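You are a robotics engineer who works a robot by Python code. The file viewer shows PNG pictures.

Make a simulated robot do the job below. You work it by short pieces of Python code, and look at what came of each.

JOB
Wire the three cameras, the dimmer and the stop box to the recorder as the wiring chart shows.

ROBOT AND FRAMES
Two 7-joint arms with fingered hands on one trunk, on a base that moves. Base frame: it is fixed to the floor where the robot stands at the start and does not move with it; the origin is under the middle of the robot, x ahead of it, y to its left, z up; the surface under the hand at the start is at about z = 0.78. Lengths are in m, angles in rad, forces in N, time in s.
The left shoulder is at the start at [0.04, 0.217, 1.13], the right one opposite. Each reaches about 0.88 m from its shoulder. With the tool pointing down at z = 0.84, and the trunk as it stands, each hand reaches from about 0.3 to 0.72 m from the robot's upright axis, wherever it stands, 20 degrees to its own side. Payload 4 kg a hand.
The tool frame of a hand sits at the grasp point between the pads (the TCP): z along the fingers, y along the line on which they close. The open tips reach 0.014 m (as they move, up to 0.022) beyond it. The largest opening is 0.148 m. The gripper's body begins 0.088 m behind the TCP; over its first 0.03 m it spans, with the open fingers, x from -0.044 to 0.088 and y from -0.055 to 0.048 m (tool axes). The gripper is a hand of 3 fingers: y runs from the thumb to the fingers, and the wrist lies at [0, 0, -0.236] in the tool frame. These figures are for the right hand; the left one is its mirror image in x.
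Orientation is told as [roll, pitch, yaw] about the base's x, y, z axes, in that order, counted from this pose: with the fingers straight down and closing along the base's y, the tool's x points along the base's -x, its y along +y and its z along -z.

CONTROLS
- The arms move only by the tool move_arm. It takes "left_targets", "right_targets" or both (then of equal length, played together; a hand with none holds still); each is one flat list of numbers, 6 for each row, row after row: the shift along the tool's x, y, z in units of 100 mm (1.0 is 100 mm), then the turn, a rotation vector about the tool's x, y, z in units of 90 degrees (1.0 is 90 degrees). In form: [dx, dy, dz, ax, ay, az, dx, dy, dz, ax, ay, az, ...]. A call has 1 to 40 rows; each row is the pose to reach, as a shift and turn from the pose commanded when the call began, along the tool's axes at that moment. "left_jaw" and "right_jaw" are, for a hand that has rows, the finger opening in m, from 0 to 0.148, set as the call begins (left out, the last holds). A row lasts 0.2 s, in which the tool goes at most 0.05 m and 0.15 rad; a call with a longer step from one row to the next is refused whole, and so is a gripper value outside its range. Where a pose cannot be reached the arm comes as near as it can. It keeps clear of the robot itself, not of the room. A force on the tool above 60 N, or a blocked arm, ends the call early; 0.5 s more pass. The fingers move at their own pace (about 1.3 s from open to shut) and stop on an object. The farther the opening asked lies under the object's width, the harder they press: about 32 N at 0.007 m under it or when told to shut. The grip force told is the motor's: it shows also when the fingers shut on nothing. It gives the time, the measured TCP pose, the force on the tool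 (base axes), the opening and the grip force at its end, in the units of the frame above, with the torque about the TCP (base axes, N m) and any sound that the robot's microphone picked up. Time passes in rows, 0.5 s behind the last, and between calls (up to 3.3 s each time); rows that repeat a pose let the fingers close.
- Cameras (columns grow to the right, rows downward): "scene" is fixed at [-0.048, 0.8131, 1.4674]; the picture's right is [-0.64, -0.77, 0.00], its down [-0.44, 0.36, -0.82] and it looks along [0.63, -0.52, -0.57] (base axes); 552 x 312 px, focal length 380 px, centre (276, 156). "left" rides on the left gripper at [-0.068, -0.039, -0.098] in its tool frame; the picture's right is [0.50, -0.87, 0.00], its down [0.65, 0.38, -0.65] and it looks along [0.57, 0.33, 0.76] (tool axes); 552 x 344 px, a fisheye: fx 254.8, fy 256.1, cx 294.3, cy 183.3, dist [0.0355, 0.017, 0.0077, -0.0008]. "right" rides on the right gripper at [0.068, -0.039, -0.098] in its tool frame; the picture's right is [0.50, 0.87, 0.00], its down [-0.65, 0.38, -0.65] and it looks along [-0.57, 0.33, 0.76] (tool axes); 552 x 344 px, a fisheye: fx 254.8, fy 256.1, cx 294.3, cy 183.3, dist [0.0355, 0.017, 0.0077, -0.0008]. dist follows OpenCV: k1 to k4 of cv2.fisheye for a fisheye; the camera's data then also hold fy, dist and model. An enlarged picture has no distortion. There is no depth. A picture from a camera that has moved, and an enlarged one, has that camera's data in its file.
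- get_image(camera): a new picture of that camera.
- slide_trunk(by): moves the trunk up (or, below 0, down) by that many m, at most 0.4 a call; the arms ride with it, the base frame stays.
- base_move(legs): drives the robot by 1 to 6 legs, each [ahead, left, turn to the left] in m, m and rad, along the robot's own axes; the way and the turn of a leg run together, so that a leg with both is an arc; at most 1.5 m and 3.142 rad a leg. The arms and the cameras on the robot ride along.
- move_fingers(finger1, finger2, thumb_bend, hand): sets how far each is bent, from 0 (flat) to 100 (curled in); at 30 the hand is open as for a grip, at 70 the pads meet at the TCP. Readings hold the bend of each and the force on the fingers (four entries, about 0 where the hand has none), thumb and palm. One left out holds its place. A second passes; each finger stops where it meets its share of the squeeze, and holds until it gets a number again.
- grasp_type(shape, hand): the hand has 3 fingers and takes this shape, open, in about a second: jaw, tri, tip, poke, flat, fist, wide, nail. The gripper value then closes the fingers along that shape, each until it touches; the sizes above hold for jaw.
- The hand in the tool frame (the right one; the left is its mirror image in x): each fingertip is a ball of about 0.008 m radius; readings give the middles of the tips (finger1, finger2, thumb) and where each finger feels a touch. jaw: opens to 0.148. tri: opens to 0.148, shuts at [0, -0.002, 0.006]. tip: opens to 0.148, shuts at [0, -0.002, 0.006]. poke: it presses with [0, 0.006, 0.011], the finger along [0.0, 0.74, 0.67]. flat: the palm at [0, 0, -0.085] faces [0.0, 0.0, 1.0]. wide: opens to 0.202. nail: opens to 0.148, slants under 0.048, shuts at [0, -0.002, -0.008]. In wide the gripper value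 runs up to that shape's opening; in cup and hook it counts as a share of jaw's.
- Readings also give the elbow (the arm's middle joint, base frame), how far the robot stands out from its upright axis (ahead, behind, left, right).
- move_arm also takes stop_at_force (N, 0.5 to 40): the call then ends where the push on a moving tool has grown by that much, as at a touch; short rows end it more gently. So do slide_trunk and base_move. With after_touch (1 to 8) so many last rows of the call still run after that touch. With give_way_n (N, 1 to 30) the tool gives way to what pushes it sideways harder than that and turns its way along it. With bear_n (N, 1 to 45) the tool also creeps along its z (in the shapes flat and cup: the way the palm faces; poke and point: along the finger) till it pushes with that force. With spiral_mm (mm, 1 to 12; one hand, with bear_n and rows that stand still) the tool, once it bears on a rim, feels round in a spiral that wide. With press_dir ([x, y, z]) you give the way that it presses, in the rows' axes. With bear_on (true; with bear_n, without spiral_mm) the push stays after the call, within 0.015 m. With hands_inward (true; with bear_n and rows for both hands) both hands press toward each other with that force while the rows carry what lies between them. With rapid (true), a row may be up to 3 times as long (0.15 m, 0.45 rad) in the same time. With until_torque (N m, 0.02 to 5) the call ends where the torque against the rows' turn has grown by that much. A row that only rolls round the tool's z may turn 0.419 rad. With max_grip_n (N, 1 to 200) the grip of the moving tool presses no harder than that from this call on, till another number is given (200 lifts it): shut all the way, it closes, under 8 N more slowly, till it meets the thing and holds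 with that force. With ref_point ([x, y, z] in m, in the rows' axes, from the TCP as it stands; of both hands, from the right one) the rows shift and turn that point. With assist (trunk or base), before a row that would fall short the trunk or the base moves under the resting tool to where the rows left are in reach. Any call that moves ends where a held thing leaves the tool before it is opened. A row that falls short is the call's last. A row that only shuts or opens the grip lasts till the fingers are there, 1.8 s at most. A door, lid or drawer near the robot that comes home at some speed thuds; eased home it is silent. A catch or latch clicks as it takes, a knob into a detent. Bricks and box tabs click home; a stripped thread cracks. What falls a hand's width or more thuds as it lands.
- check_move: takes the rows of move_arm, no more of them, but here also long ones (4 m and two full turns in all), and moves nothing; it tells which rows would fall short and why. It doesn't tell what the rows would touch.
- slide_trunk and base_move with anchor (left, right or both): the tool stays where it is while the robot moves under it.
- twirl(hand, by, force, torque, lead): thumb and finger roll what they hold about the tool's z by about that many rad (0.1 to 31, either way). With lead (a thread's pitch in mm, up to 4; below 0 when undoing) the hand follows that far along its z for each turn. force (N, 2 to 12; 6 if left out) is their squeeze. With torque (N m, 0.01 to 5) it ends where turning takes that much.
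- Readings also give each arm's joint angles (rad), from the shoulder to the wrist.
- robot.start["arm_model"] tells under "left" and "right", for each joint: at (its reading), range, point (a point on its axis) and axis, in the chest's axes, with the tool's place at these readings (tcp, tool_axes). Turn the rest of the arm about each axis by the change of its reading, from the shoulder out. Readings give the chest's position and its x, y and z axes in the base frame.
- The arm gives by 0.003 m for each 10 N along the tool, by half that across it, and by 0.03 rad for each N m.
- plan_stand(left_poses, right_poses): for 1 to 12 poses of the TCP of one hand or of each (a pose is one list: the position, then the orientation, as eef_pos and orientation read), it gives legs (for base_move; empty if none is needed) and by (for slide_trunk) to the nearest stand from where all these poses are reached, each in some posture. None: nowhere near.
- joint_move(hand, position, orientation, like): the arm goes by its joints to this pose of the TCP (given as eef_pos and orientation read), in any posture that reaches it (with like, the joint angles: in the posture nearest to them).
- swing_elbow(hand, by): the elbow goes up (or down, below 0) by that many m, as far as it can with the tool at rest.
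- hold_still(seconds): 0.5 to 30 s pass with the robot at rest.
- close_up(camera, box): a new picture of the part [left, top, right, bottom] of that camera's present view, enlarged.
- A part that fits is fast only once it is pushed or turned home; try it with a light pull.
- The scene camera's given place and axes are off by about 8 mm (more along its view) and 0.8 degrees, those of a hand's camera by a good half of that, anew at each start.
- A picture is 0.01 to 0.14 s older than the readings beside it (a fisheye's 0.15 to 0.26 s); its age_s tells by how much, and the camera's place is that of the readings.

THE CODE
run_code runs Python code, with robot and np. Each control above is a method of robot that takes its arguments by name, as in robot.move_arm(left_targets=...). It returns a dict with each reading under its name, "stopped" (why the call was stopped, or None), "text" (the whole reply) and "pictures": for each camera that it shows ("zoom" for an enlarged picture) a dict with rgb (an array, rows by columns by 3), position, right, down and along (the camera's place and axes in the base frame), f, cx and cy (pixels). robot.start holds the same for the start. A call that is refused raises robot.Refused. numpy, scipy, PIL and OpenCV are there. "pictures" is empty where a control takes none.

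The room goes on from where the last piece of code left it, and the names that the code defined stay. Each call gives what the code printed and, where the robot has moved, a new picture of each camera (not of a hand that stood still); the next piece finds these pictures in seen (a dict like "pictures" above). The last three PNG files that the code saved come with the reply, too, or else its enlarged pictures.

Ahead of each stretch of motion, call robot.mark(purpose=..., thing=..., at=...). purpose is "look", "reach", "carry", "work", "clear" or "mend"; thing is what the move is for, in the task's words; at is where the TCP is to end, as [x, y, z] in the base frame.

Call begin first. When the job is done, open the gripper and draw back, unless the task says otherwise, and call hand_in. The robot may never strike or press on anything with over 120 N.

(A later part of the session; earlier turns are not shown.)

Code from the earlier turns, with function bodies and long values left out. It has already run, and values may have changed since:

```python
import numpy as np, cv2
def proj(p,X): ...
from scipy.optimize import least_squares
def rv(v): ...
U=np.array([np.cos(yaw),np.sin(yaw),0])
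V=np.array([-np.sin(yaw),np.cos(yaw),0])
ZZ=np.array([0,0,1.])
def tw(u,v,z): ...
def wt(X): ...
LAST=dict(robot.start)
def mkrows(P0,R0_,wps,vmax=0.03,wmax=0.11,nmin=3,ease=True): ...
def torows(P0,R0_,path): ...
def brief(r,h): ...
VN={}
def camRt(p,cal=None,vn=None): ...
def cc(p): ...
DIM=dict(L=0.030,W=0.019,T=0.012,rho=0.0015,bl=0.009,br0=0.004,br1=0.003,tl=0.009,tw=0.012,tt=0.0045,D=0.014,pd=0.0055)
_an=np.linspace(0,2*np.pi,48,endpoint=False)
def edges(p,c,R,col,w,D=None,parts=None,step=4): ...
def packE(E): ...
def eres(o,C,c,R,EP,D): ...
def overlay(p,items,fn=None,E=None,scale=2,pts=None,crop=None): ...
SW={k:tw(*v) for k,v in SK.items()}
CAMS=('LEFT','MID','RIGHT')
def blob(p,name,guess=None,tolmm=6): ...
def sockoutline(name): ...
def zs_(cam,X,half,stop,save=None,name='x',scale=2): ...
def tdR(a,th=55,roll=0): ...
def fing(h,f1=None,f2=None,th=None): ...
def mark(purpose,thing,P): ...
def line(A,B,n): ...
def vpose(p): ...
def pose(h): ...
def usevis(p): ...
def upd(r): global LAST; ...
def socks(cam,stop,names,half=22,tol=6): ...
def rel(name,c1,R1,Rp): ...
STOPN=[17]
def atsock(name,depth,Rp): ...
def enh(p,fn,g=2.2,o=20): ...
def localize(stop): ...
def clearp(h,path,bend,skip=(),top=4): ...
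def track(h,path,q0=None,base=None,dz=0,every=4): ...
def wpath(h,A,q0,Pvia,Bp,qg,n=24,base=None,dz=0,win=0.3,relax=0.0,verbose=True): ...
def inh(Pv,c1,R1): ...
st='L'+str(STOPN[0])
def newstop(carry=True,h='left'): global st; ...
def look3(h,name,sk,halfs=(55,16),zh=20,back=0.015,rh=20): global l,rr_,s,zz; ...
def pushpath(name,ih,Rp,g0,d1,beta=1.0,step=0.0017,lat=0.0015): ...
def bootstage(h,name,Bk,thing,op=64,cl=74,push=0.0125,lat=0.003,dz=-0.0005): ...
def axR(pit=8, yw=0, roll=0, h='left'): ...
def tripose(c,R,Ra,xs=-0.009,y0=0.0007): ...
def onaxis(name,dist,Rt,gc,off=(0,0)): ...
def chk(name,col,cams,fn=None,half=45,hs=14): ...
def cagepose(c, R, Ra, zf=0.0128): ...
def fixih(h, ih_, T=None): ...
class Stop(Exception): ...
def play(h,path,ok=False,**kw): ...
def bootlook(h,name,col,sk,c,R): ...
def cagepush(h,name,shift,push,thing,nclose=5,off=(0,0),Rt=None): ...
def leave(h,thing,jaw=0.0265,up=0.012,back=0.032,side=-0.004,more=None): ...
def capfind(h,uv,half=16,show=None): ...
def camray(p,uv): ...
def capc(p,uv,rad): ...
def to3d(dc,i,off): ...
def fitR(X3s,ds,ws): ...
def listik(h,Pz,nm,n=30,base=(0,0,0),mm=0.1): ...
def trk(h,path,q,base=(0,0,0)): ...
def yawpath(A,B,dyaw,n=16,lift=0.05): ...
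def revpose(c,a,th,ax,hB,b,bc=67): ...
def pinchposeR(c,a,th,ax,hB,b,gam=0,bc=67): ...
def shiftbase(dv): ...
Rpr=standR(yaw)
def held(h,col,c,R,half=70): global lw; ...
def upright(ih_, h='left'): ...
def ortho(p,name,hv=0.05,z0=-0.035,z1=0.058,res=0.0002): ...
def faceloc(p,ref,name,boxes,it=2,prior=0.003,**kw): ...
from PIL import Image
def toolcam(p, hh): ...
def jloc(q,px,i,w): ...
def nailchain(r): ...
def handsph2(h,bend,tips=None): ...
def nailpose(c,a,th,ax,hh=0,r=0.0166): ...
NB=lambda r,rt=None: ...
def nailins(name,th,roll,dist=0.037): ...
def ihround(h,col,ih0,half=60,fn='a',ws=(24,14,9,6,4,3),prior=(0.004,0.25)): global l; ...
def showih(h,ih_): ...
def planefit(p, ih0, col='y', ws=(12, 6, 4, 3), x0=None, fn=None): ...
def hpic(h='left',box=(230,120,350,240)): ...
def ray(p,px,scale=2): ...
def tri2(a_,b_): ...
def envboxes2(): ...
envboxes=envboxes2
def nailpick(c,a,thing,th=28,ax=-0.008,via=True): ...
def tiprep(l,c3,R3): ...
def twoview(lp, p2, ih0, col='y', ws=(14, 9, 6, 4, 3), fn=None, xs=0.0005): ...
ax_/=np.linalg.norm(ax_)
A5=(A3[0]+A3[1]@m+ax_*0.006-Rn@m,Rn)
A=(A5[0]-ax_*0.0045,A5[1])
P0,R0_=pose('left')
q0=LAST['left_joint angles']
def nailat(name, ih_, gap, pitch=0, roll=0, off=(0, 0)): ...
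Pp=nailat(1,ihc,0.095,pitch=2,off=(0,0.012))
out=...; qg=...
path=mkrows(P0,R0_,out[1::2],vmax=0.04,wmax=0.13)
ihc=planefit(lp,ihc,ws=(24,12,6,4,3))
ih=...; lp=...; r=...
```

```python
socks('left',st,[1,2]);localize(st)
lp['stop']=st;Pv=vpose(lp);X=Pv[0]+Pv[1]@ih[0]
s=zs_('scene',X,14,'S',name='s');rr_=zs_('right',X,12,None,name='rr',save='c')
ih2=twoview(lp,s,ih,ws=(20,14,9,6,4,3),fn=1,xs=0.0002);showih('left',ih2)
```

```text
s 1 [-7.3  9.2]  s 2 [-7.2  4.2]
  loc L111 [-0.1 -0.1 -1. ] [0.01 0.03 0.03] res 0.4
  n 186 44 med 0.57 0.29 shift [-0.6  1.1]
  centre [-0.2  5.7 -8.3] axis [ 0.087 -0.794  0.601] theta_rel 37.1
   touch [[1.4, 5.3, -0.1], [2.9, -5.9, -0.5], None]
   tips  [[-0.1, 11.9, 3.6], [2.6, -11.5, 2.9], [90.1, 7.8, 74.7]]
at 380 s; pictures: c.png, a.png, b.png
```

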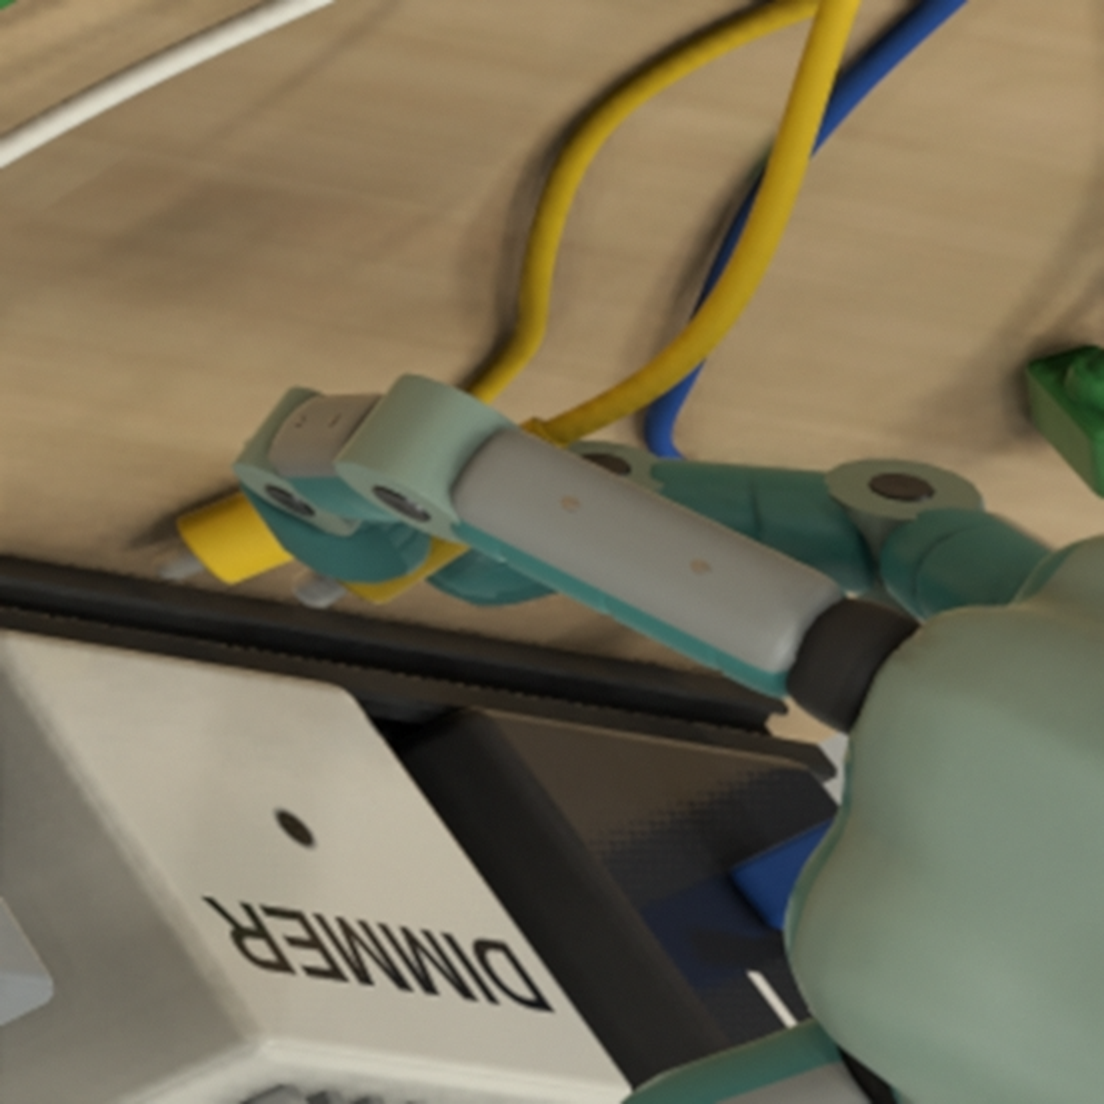

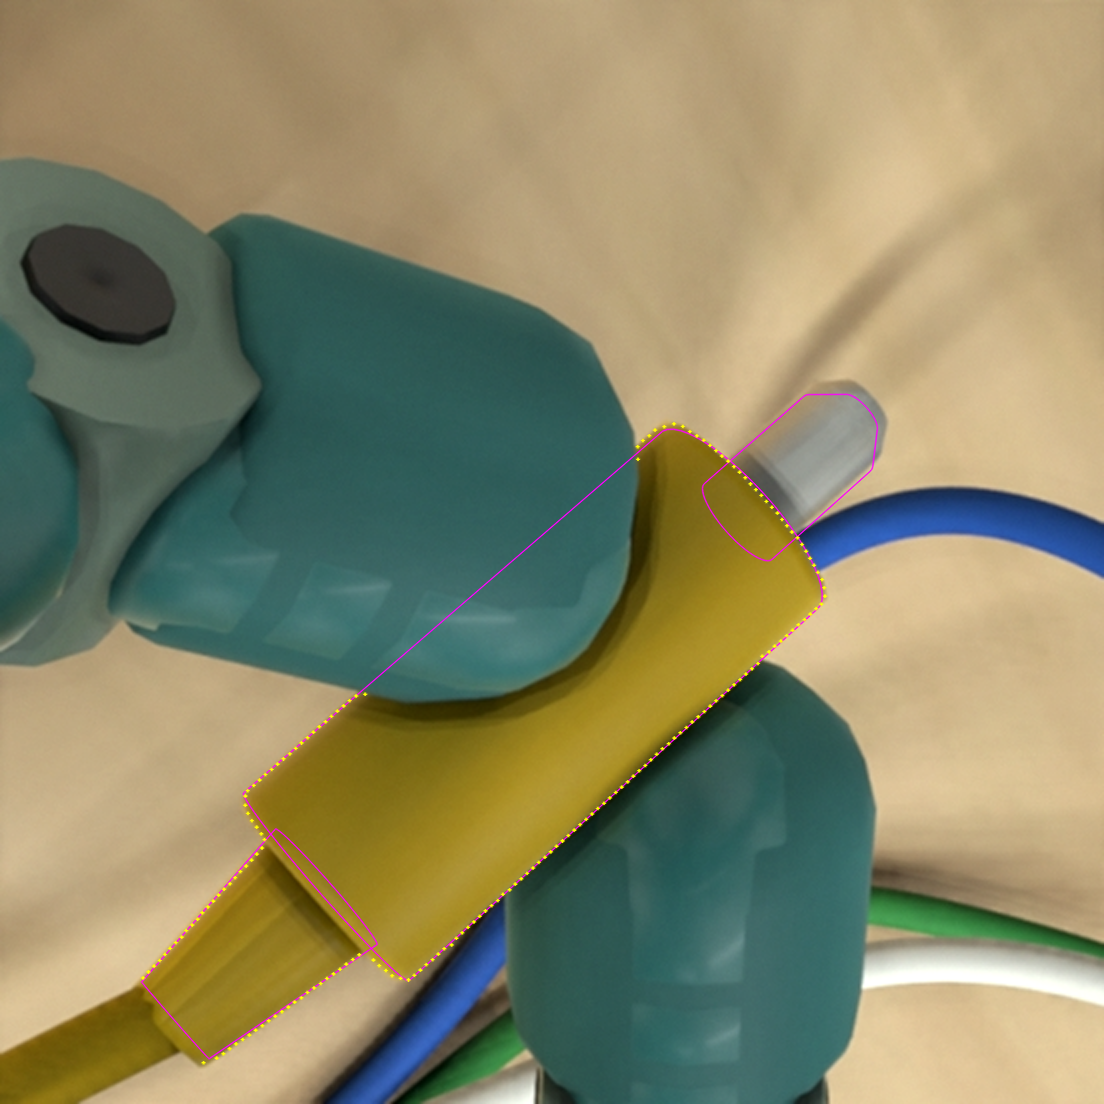

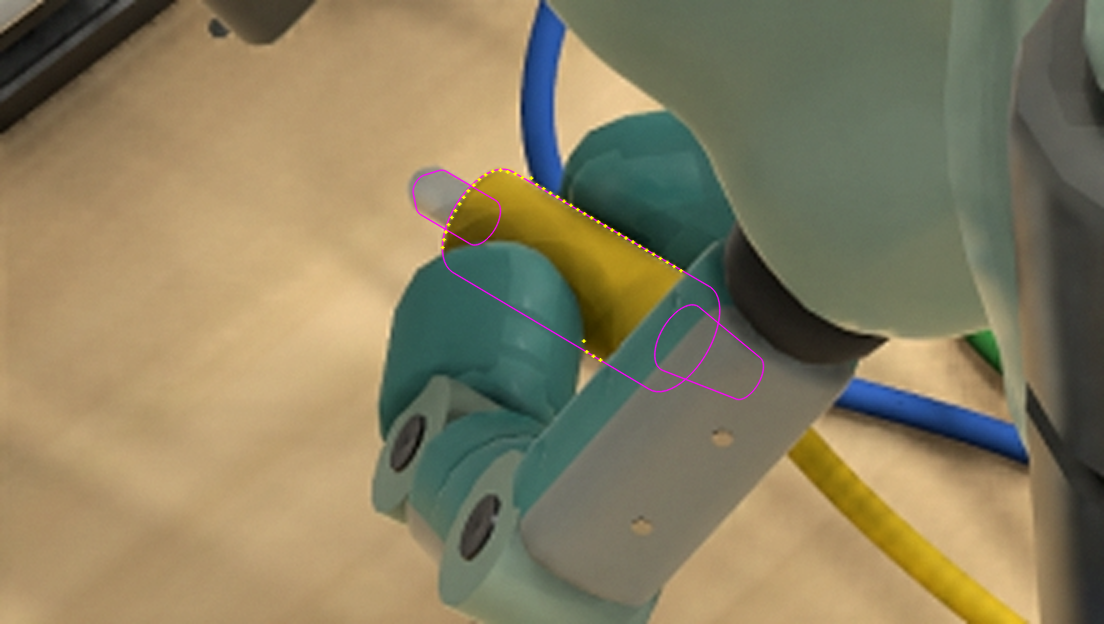

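```python
ims=[]
for axx in(-0.01,0.035,0.08):
    Rg=ih[1].copy();w=Rg[:,0].copy();w2=w.copy();w2[0]=axx;w2/=np.linalg.norm(w2);Rg=rv(np.cross(w,w2))@Rg
    ihx=planefit(lp,(ih[0],Rg),ws=(12,6,4,3));c_,R_=Pv[0]+Pv[1]@ihx[0],Pv[1]@ihx[1]
    tipX=c_+R_[:,0]*0.0214;o,d=ray(rr_,(317,591));sh=o+d*((tipX-o)@d)-tipX;print(axx,(wt(sh)*1000).round(1))
    im=overlay(enh(rr_,None,1.6,5),[(c_+sh,R_,'y')],None,scale=4);ims.append(im[720:1300,520:1240])
Image.fromarray(np.hstack(ims)).save('a.png')
```

```text
theta_rel 31.1  pads along -0.21 up -3.76  n 183 med 0.37
-0.01 [ 0.5 -1.9 -3.7]
  theta_rel 34.0  pads along 0.11 up -3.82  n 179 med 0.36
0.035 [ 0.4 -1.3 -2.6]
  theta_rel 35.2  pads along 0.37 up -4.27  n 174 med 1.55
0.08 [ 0.2 -1.  -2.2]
at 380 s; pictures: none, as the robot has not moved
```

View /a.png

```text
The path /a.png does not exist. Please provide a valid path.
```

```python
print([i.shape for i in ims],rr_['rgb'].shape)
Image.fromarray(np.hstack(ims)).resize((1620,435),Image.LANCZOS).save('d.png')
```

```text
[(580, 720, 3), (580, 720, 3), (580, 720, 3)] (552, 552, 3)
at 380 s; pictures: d.png
```

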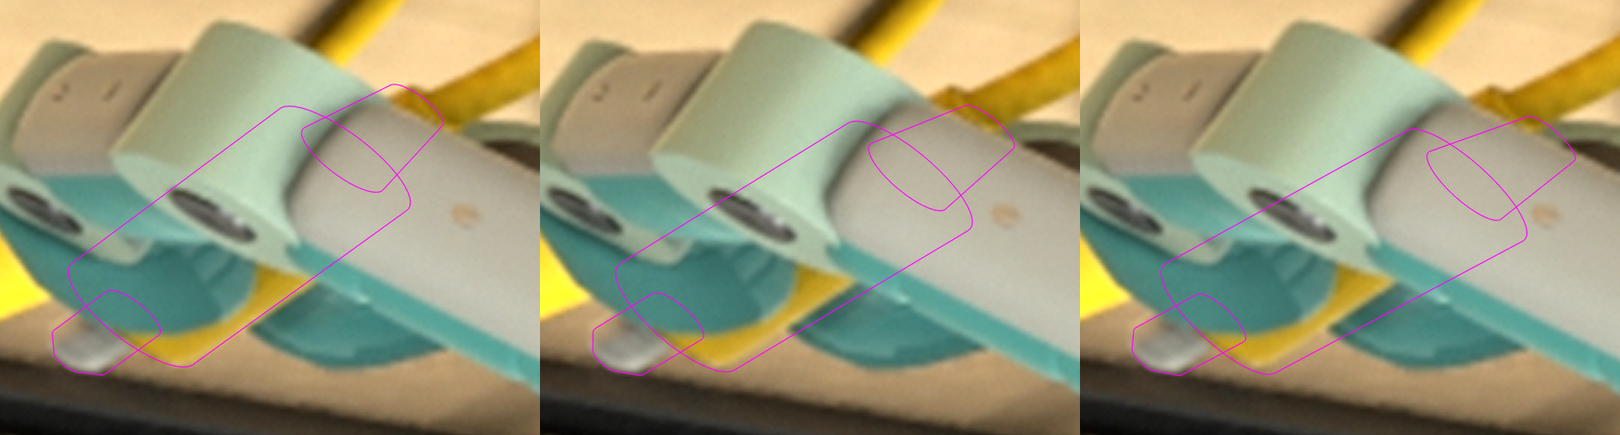

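```python
def setyaw(ih_,axx):
    w=ih_[1][:,0].copy();w2=w.copy();w2[0]=axx;w2/=np.linalg.norm(w2);return ih_[0],rv(np.cross(w,w2))@ih_[1]
ih=planefit(lp,setyaw(ih,0.008),ws=(12,6,4,3));usevis(lp)
Pg=nailat(1,ih,0.006);P0,R0_=pose('left')
path=mkrows(P0,R0_,[(Pg[0]-U*0.03+ZZ*0.002,Pg[1]),Pg],vmax=0.016)
def thumbclear(path,tip=(0,-0.1115,-0.0133)):
    B=envboxes();out=[]
    for P_,R_ in path:
        for t_,rad in((tip,0.0095),((0,-0.102,-0.033),0.0105),((0,-0.077,-0.055),0.013)):
            X=wt(P_+R_@np.array(t_))
            out+=[(round(float(np.linalg.norm(X-np.clip(X,lo,hi))-rad)*1000,1),k) for k,(lo,hi) in B.items()]
    print('   thumb',sorted(out)[0])
thumbclear(path+[nailat(1,ih,-0.012)]);print(len(path))
mark('carry',"yellow lead's plug to port 1",Pg[0])
r=play('left',path);print(r.get('left_touch'))
newstop(False,'left');socks('left',st,[1,2]);localize(st)
lp=hpic(box=(240,110,360,230));ih=planefit(lp,ih,ws=(12,6,4,3));Pv=vpose(lp);c_,R_=Pv[0]+Pv[1]@ih[0],Pv[1]@ih[1];rel(1,c_,R_,R_)
ring=lambda n:SW[n]+0.00325*np.array([V*np.cos(t)+ZZ*np.sin(t) for t in np.linspace(0,2*np.pi,24)])
overlay(enh(lp,None,1.5,5),[(c_,R_,'y')],'a',pts=[ring(1)])
s=zs_('scene',SW[1]-U*0.01,12,'S',name='s');overlay(enh(s,None,1.5,5),[(c_,R_,'y')],'b',pts=[ring(1)])
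rr_=zs_('right',SW[1]-U*0.01,12,None,name='rr');overlay(enh(rr_,None,1.5,5),[(c_,R_,'y')],'c',pts=[ring(1)])
```

```text
theta_rel 31.7  pads along -0.13 up -3.74  n 180 med 0.99
  visual-read tcp mm [ 0.  -0.2 -1.6] [ 0.11 -0.09 -0.14]
   thumb (12.1, 'rec')
7
t 381.7 stopped None | uvz [0.7003 0.2712 0.8326] F(uvz) [-0.1 -0.4 -0.2] T [0.01 0.03 0.02] w 0.1005 gf 12.6
   q [1.682, 1.005, -2.042, 1.592, 1.368, -1.002, -1.787] elb [0.371 0.438 1.137] bend [74.0, 73.0, 0.0] ff [11.9, 12.1, 0.0, 0.0, 0.0, 0.1] tips [[-0.0121, 0.0028, -0.0106], [0.0114, 0.0027, -0.0097], [-0.0002, -0.112, -0.0149]]
   > left joints allow a turn about the tool's z of: [1.222, -4.887]
   err mm(uvz) [ 1.3 -0.1  0.3] deg [ 0.02 -0.03 -0.04] rows 7
[[-0.0064, 0.0042, -0.0073], [0.0057, 0.004, -0.0063], None]
  s 1 None  s 2 None
  theta_rel 32.7  pads along -0.04 up -3.40  n 171 med 1.53
tip - socket (u,v,z) mm [-4.27  0.59  0.35]  roll/pitch/yaw deg [0. 0. 0.]
Traceback (most recent call last):
  File "code16", line 80, in overlay
    cv2.polylines(im,[S(hull2(q,c,R,k,DIM))],True,(255,0,255),1,cv2.LINE_AA,4)
                        ~~~~~^^^^^^^^^^^^^
  File "code16", line 43, in hull2
    uv=proj(q,partpts(part,D)@R.T+c);return uv[ConvexHull(uv).vertices]
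              ~~~~~~~^^^^^^^^
  File "code26", line 17, in partpts
    return _pp(part,D)
  File "code16", line 34, in partpts
    if part=='cyl': return np.vstack([ring(-D['L']/2,D['D']/2),ring(D['L']/2,D['D']/2)])
                                      ~~~~^^^^^^^^^^^^^^^^^^^^
TypeError: <lambda>() takes 1 positional argument but 2 were given
at 382 s; pictures: scene, left, 1497_zoom.png, 1498_zoom.png, 1499_zoom.png
```

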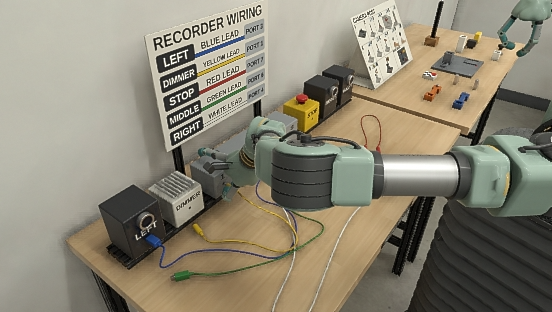

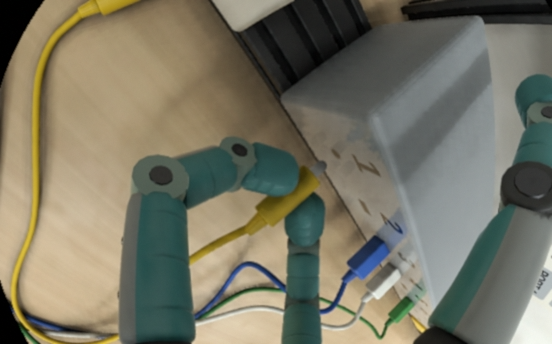

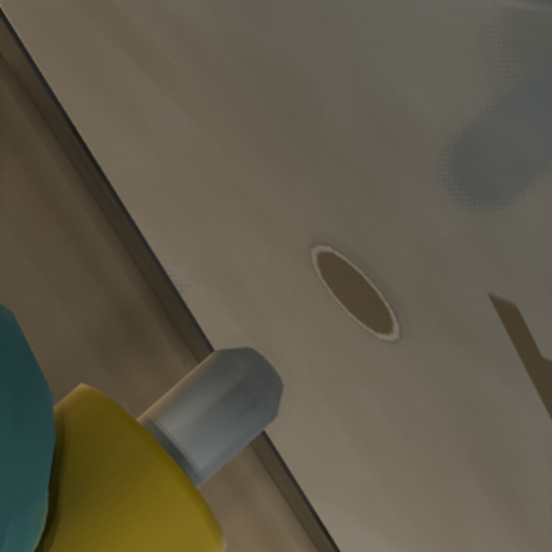

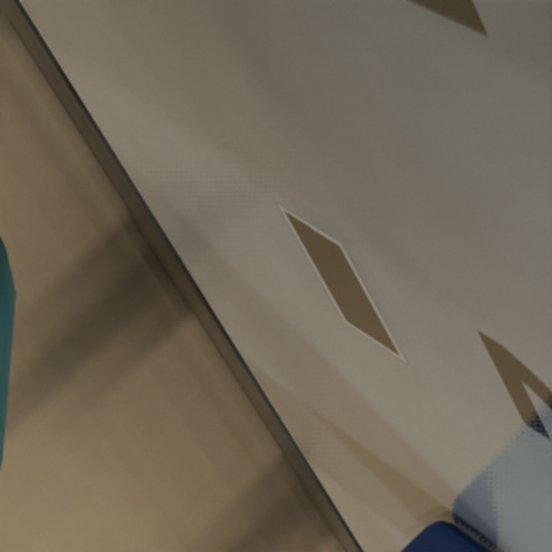

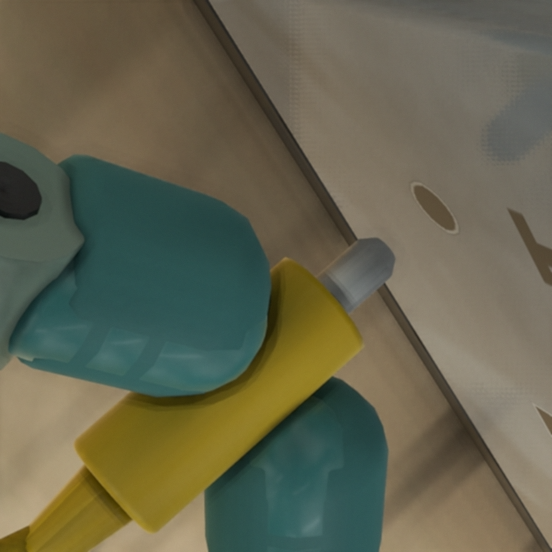

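```python
sring=ring
def ring(x,r): return np.stack([np.full(48,x),r*np.cos(_an),r*np.sin(_an)],1)
_blob0=blob if blob.__name__=='blob' else _blob0
def blob2(p,name,guess=None,tolmm=6):
    b=_blob0(p,name,guess,tolmm)
    if b is not None or name in CAMS: return b
    q=cc(p);g=proj(q,SW[name])[0];s=p['f']/((SW[name]-q['position'])@q['along'])*0.001
    ol=proj(q,sockoutline(name))-g;n=int(np.abs(ol).max()+8);T=np.zeros((2*n+1,2*n+1),np.uint8)
    cv2.fillConvexPoly(T,np.round(cv2.convexHull((ol+n).astype(np.float32))[:,0]*16).astype(np.int32),255,cv2.LINE_AA,4);T=-cv2.GaussianBlur(T.astype(np.float32),(0,0),1.0)
    G=p['rgb'].astype(np.float32).mean(2);R_=cv2.matchTemplate(G,T,cv2.TM_CCOEFF_NORMED);yy,xx=np.mgrid[:R_.shape[0],:R_.shape[1]]
    Rm=np.where(np.hypot(xx+n-g[0],yy+n-g[1])<tolmm*s,R_,-1);j,i=np.unravel_index(Rm.argmax(),Rm.shape)
    if Rm.max()<0.7: return None
    sp=lambda a_,k:0.5*(a_[k-1]-a_[k+1])/(a_[k-1]-2*a_[k]+a_[k+1])
    return np.array([i+n+sp(R_[j],i),j+n+sp(R_[:,i],j)])
blob=blob2
def planefit(p,ih0,col='y',ws=(12,6,4,3),x0=None,fn=None):
    Pv=vpose(p);o,C=camRt(p);x0=ih0[0][0] if x0 is None else x0
    def un(v):
        R_=rv([v[2]*0.03,0,0])@ih0[1];return np.array([x0,ih0[0][1]+v[0]*1e-3,ih0[0][2]+v[1]*1e-3]),R_
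    v=np.zeros(4)
    for w in ws:
        c_,R_=un(v);E=edges(p,Pv[0]+Pv[1]@c_,Pv[1]@R_,col,max(w,6));EP=packE(E);px=np.linalg.norm(Pv[0]-o)/p['f']
        f=lambda v_:np.r_[(eres(o,C,Pv[0]+Pv[1]@un(v_)[0],Pv[1]@un(v_)[1],EP,DIM)/px-v_[3])/max(0.9,w/6),v_[3]/1.0]
        r_=least_squares(f,v,loss='cauchy');v=r_.x
    c_,R_=un(v);ax=R_[:,0];M=np.array([x0,0.0078,-0.0046])-c_;up=np.array([0,-ax[2],ax[1]])
    print('  theta_rel %.1f  ref along %.2f up %.2f  n %d med %.2f dil %.1f'%(np.degrees(np.arctan2(ax[2],-ax[1])),M@ax*1000,M@up*1000,len(E),np.median(np.abs(r_.fun)),v[3]))
    if fn: overlay(enh(p,None,1.3,5),[(Pv[0]+Pv[1]@c_,Pv[1]@R_,col)],fn,E)
    return c_,R_
socks('left',st,[1,2]);localize(st)
ih=planefit(lp,ih,ws=(12,6,4,3));Pv=vpose(lp);c_,R_=Pv[0]+Pv[1]@ih[0],Pv[1]@ih[1];rel(1,c_,R_,R_);print(wt(R_[:,0]))
overlay(enh(lp,None,1.8,5),[(c_,R_,'y')],'a',pts=[sring(1)])
s=zs_('scene',SW[1]-U*0.01,12,'S',name='s');overlay(enh(s,None,1.5,5),[(c_,R_,'y')],'b',pts=[sring(1)])
rr_=zs_('right',SW[1]-U*0.01,12,None,name='rr');overlay(enh(rr_,None,1.5,5),[(c_,R_,'y')],'c',pts=[sring(1)])
```

```text
s 1 [ 41.8 -24.1]  s 2 [ 33.8 -23.1]
  loc L112 [-2.4  1.1 -0.4] [-0.18 -0.05  0.02] res 0.3
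  theta_rel 30.8  ref along -0.08 up -3.49  n 171 med 0.25 dil -0.9
tip - socket (u,v,z) mm [-7.27  1.09  0.93]  roll/pitch/yaw deg [0. 0. 0.]
[ 0.9999 -0.0014  0.0137]
at 382 s; pictures: a.png, b.png, c.png
```

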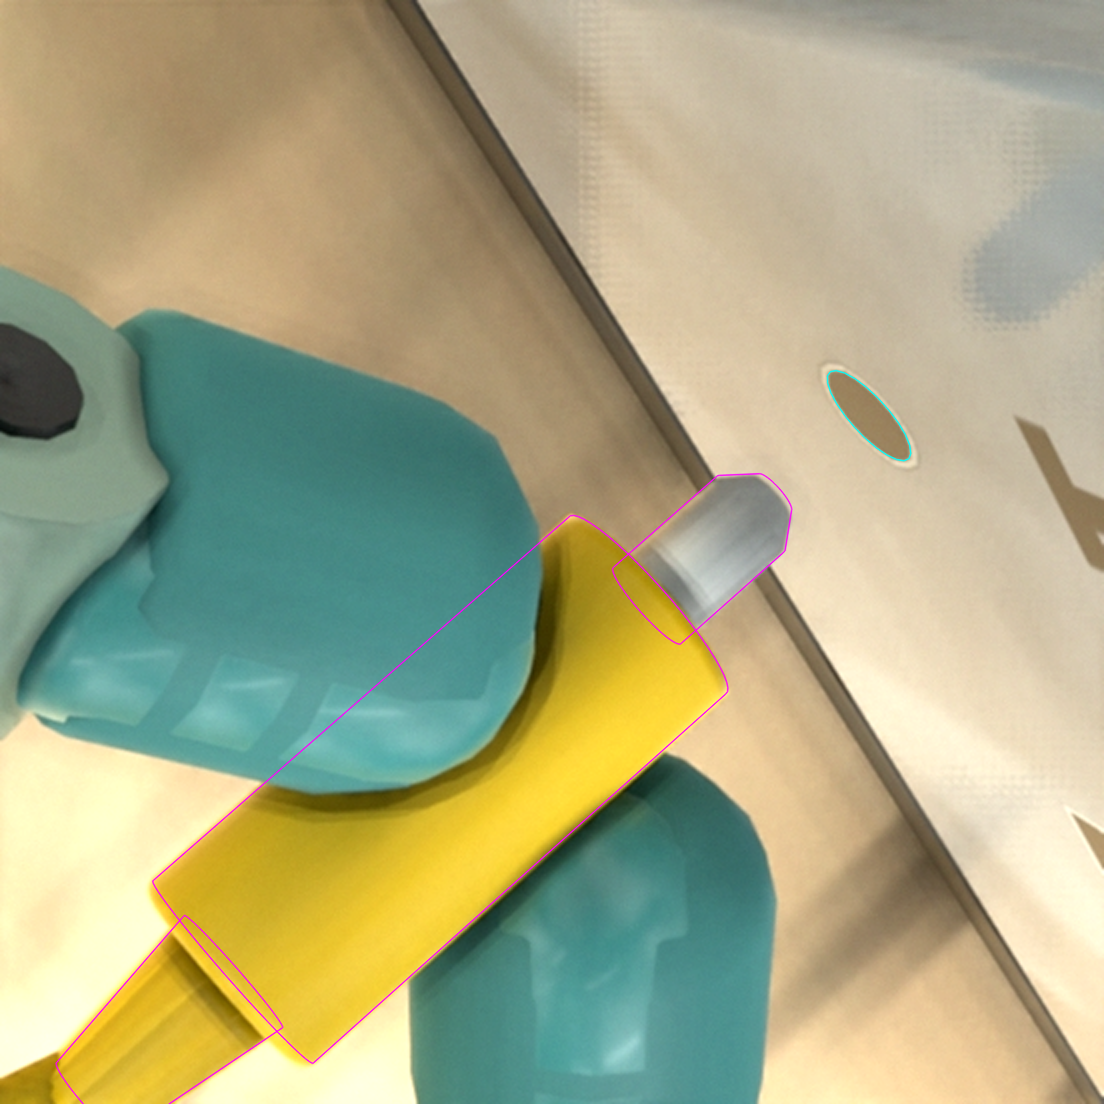

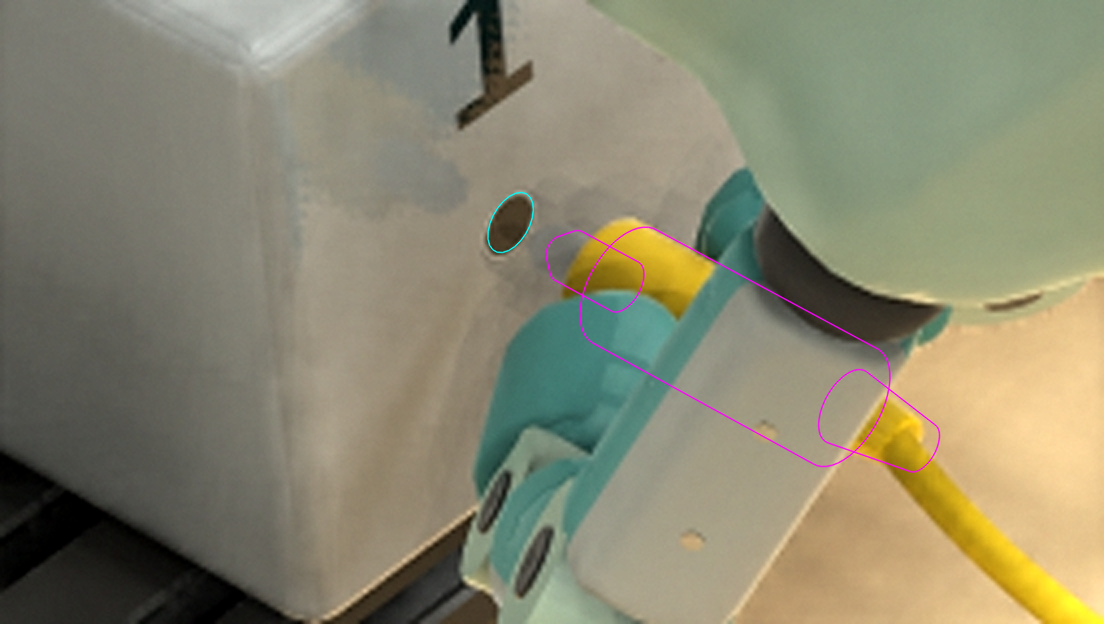

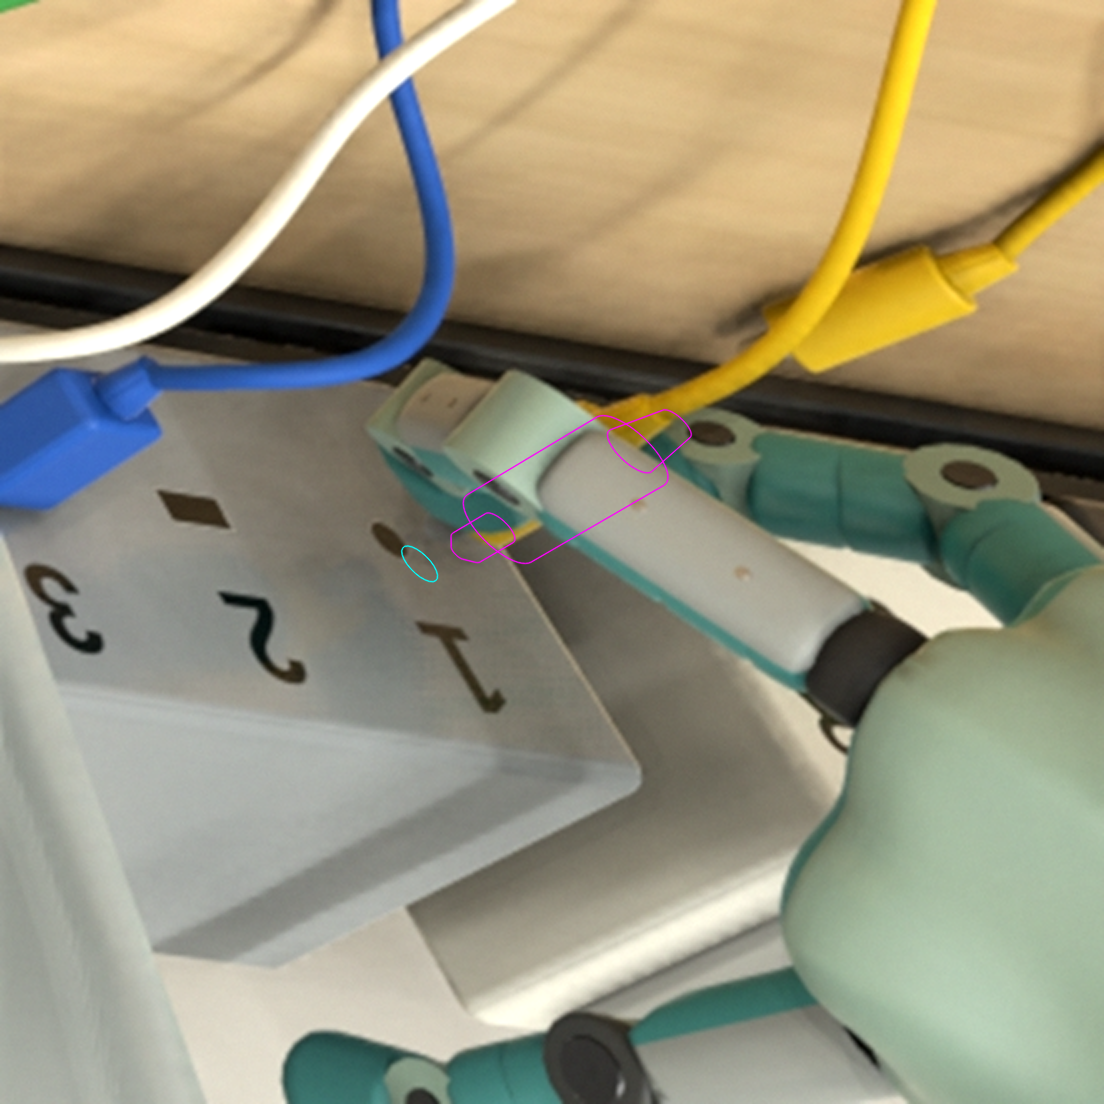

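```python
def tie(p,name,tol=12):
    # shift this picture's camera sideways so that the socket fits
    global STOPN
    key='T%d'%len(VN);VN[key]=np.zeros(6);p['stop']=key;b=blob(p,name,tolmm=tol);o,C=camRt(p);y=C.T@(SW[name]-o)
    e=(b-proj(cc(p),SW[name])[0])/p['f']*y[2];VN[key][:2]=-e;print('  tied',p['cam'],(e*1000).round(2))
tie(s,1);tie(rr_,1)
for p_ in(lp,s,rr_):
    q=cc(p_);X=c_+R_[:,0]*0.0147;o=q['position'];print(p_['cam'],'sight',wt((X-o)/np.linalg.norm(X-o)).round(2),[((proj(q,X+d*0.001)-proj(q,X))[0]*2).round(1) for d in(U,V,ZZ)])
lp2=hpic(box=(240,110,360,230))
print(np.abs(lp2['rgb'].astype(float)-lp['rgb']).mean(),np.array(lp2['position'])-lp['position'])
ih_b=planefit(lp2,ih);overlay(enh(lp2,None,1.8,5),[(c_,R_,'y')],'a',pts=[sring(1)])
```

```text
tied scene [-0.13  0.33]
  tied right [-5.5  -4.35]
left sight [ 0.19 -0.58 -0.79] [array([ 13.5, -12.2]), array([ -8.6, -12.5]), array([9.5, 6.2])]
scene sight [ 0.56 -0.53 -0.63] [array([-7.4, -3.9]), array([-7. ,  5.1]), array([-0.7, -7.8])]
right sight [ 0.53  0.78 -0.34] [array([-4.4,  2.5]), array([4.5, 0.7]), array([3.4, 5.5])]
1.1164736925015752 [0. 0. 0.]
  theta_rel 30.8  ref along -0.08 up -3.49  n 171 med 0.24 dil -0.9
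at 382 s; pictures: a.png
```

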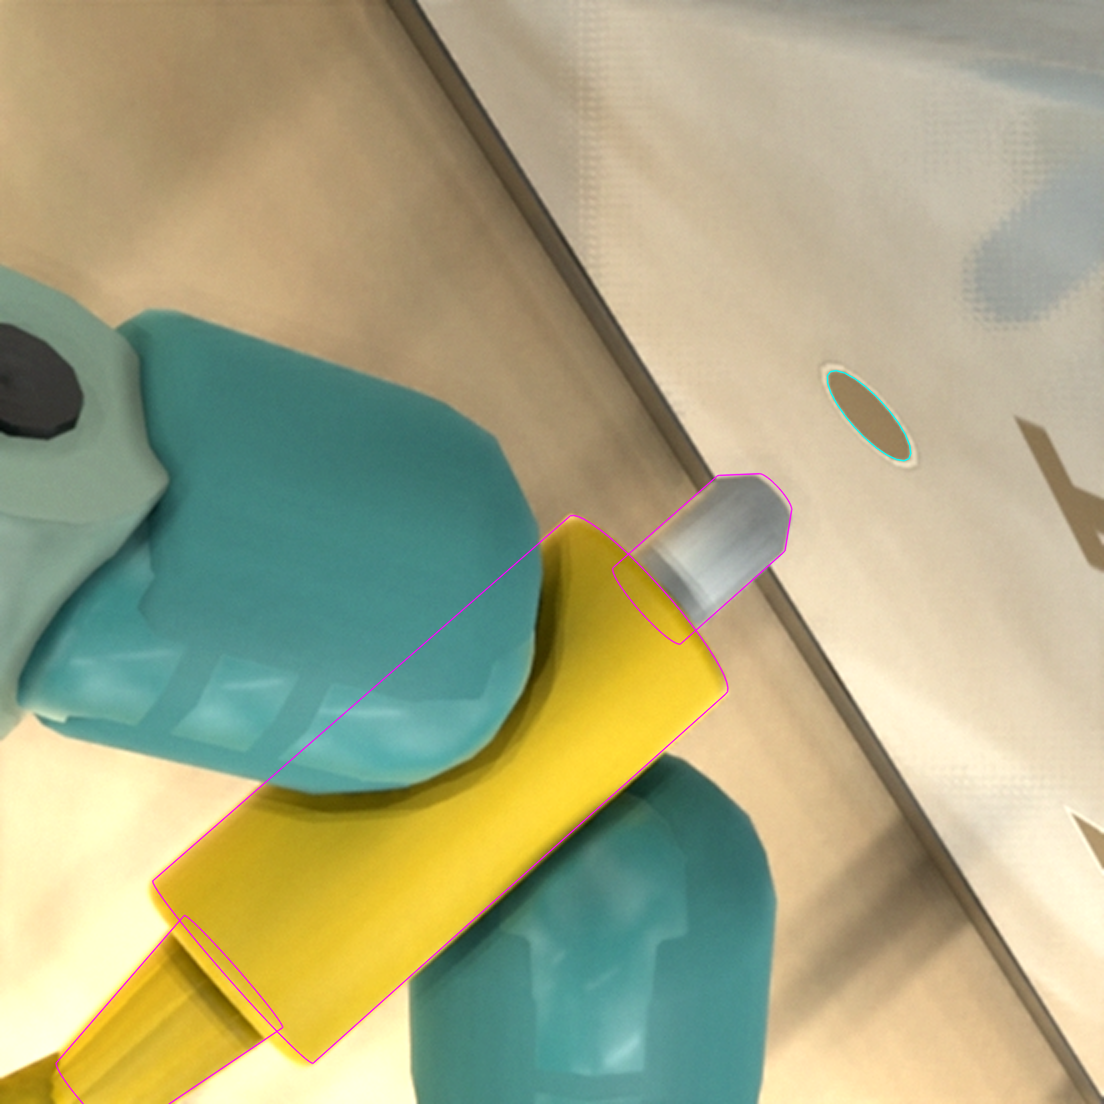

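```python
r=upd(robot.hold_still(seconds=0.5));brief(r,'left')
def rlook(name,sk,col,ih_,box=(240,110,360,230),others=True):
    global lp,s,rr_
    newstop(False,'left');socks('left',st,sk);localize(st)
    lp=hpic(box=box);ih_=planefit(lp,ih_,col);Pv=vpose(lp);c_,R_=Pv[0]+Pv[1]@ih_[0],Pv[1]@ih_[1];rel(name,c_,R_,R_);print('  axis',wt(R_[:,0]))
    overlay(enh(lp,None,1.5,5),[(c_,R_,col)],'a',pts=[sring(name)])
    if others:
        s=zs_('scene',SW[name]-U*0.01,12,'S',name='s');rr_=zs_('right',SW[name]-U*0.01,12,None,name='rr')
        for p_,fn in((s,'b'),(rr_,'c')):
            try: tie(p_,name)
            except Exception as e: print('  no tie',p_['cam'])
            overlay(enh(p_,None,1.5,5),[(c_,R_,col)],fn,pts=[sring(name)])
    return ih_
ih=rlook(1,[1,2],'y',ih)
```

```text
t 382.2 stopped None | uvz [0.7005 0.2711 0.8326] F(uvz) [ 0.9  0.3 -0.3] T [-0.02  0.04 -0.01] w 0.1005 gf 11.8
   q [1.681, 1.005, -2.042, 1.592, 1.365, -1.002, -1.785] elb [0.371 0.438 1.137] bend [74.0, 73.0, 0.0] ff [11.9, 12.0, 0.0, 0.0, 0.1, 0.1] tips [[-0.0121, 0.0028, -0.0106], [0.0114, 0.0027, -0.0097], [-0.0002, -0.112, -0.0149]]
  s 1 [10.9 -1.3]  s 2 [ 9.3 -1.2]
  loc L113 [-0.5  0.1 -0. ] [-0.01 -0.05 -0.  ] res 0.1
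  theta_rel 30.8  ref along -0.07 up -3.47  n 173 med 0.26 dil -1.0
tip - socket (u,v,z) mm [-4.67  0.77  0.98]  roll/pitch/yaw deg [0. 0. 0.]
  axis [0.9999 0.0003 0.0166]
  tied scene [-0.14  0.32]
  tied right [-5.52 -4.52]
at 382 s; pictures: scene, a.png, b.png, c.png
```

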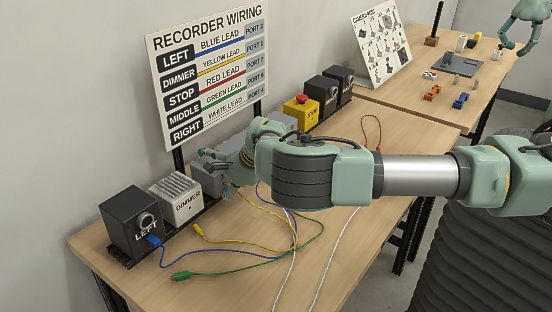

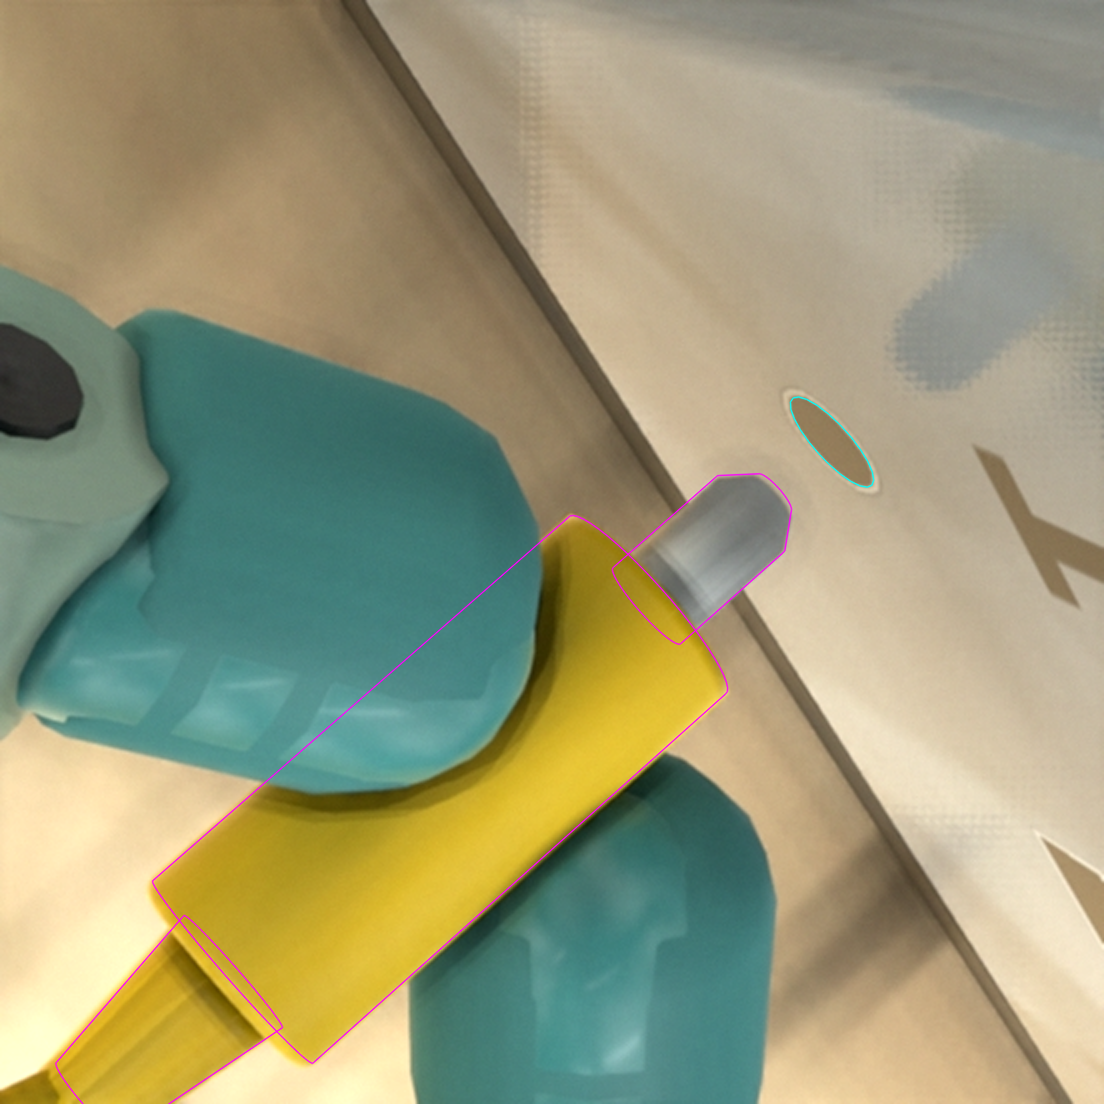

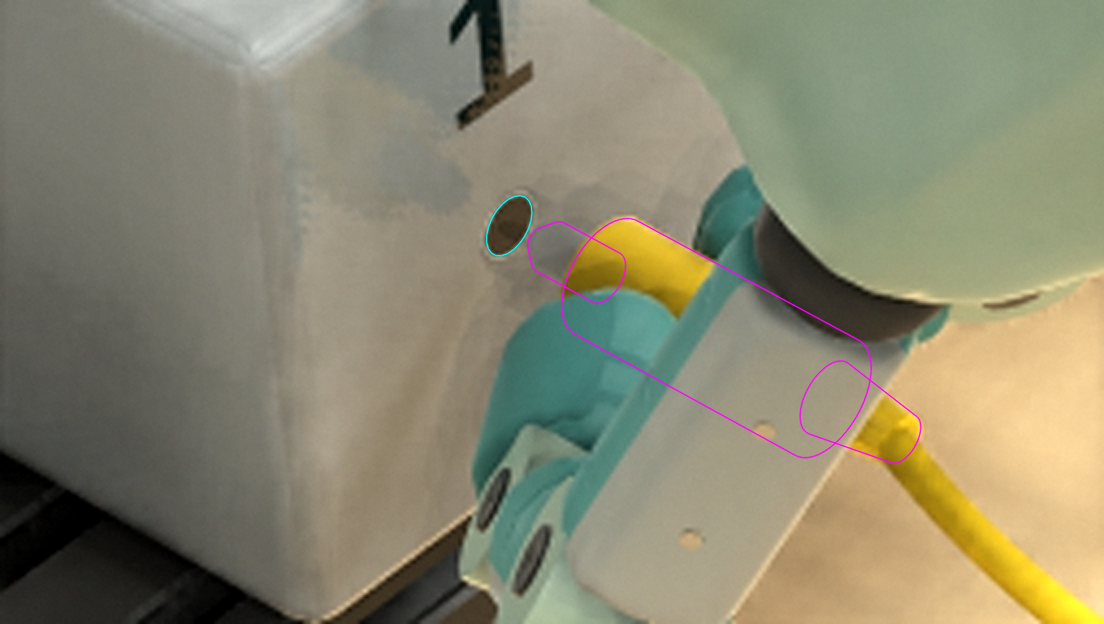

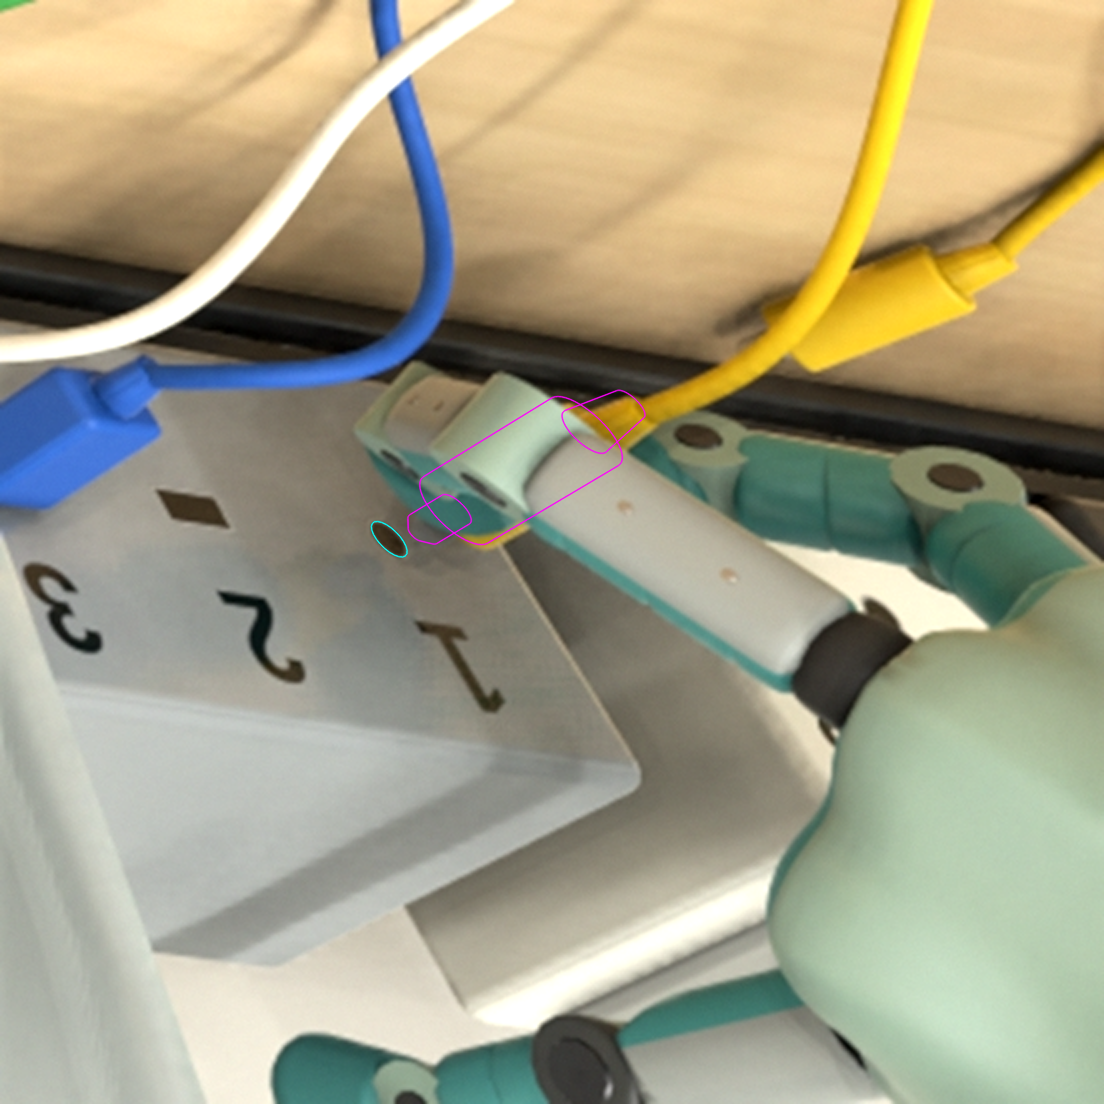

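```python
usevis(lp);off0=(-0.0001,-0.00015)
def rpush(name,ih_,g0,d1,roll=0,off=(0,0),p0=0.5,p1=2.5):
    A=nailat(name,ih_,g0,p0,roll,off);M=nailat(name,ih_,-0.002,p0,roll,off);B=nailat(name,ih_,-d1,p1,roll,off)
    return [A,A]+line(A,M,int(np.ceil((g0+0.002)/0.0017)))+line(M,B,int(np.ceil((d1-0.002)/0.0017)))+[B]
path=rpush(1,ih,0.003,0.011,off=off0)
mark('work',"yellow lead's plug into port 1",path[-1][0])
r=play('left',path,ok=True);print(r.get('left_touch'),r.get('left_mean force'))
lp=hpic(box=(240,110,360,230));ihp=planefit(lp,ih,ws=(30,18,12,6,4,3),fn='a');showih('left',ihp)
s=zs_('scene',SW[1]-U*0.01,12,'S',name='s');c_,R_=atsock(1,0.005,Rpr);overlay(enh(s,None,1.5,5),[(c_,R_,'y')],'b',pts=[sring(1)])
```

```text
visual-read tcp mm [ 0.   0.8 -1.1] [-0.02  0.02 -0.17]
t 384.6 stopped None | uvz [0.7123 0.2727 0.8303] F(uvz) [-7.6  1.6  0.3] T [ 0.01 -0.03  0.  ] w 0.1024 gf 12.4
   q [1.662, 0.984, -2.032, 1.548, 1.346, -0.976, -1.799] elb [0.375 0.43  1.133] bend [73.0, 73.0, 0.0] ff [12.0, 12.2, 0.0, 0.0, 0.1, 0.1] tips [[-0.0123, 0.0039, -0.0089], [0.0111, 0.0065, -0.01], [-0.0002, -0.112, -0.0149]]
   > left joints allow a turn about the tool's z of: [1.222, -4.887]
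   err mm(uvz) [-4.   2.5 -0.8] deg [-0.4  -0.22 -0.08] rows 12
[[-0.0065, 0.006, -0.0064], [0.0048, 0.0073, -0.0056], None] None
  theta_rel 22.9  ref along 1.41 up -1.41  n 173 med 0.77 dil -2.4
  centre [ 0.   8.5 -6.4] axis [ 0.008 -0.921  0.39 ] theta_rel 22.9
   touch [[2.3, 6.5, 1.0], [1.5, -4.8, -0.3], None]
   tips  [[3.2, 12.3, 4.1], [0.6, -11.1, 4.1], [107.7, 1.1, 54.8]]
at 385 s; pictures: scene, left, a.png, b.png
```

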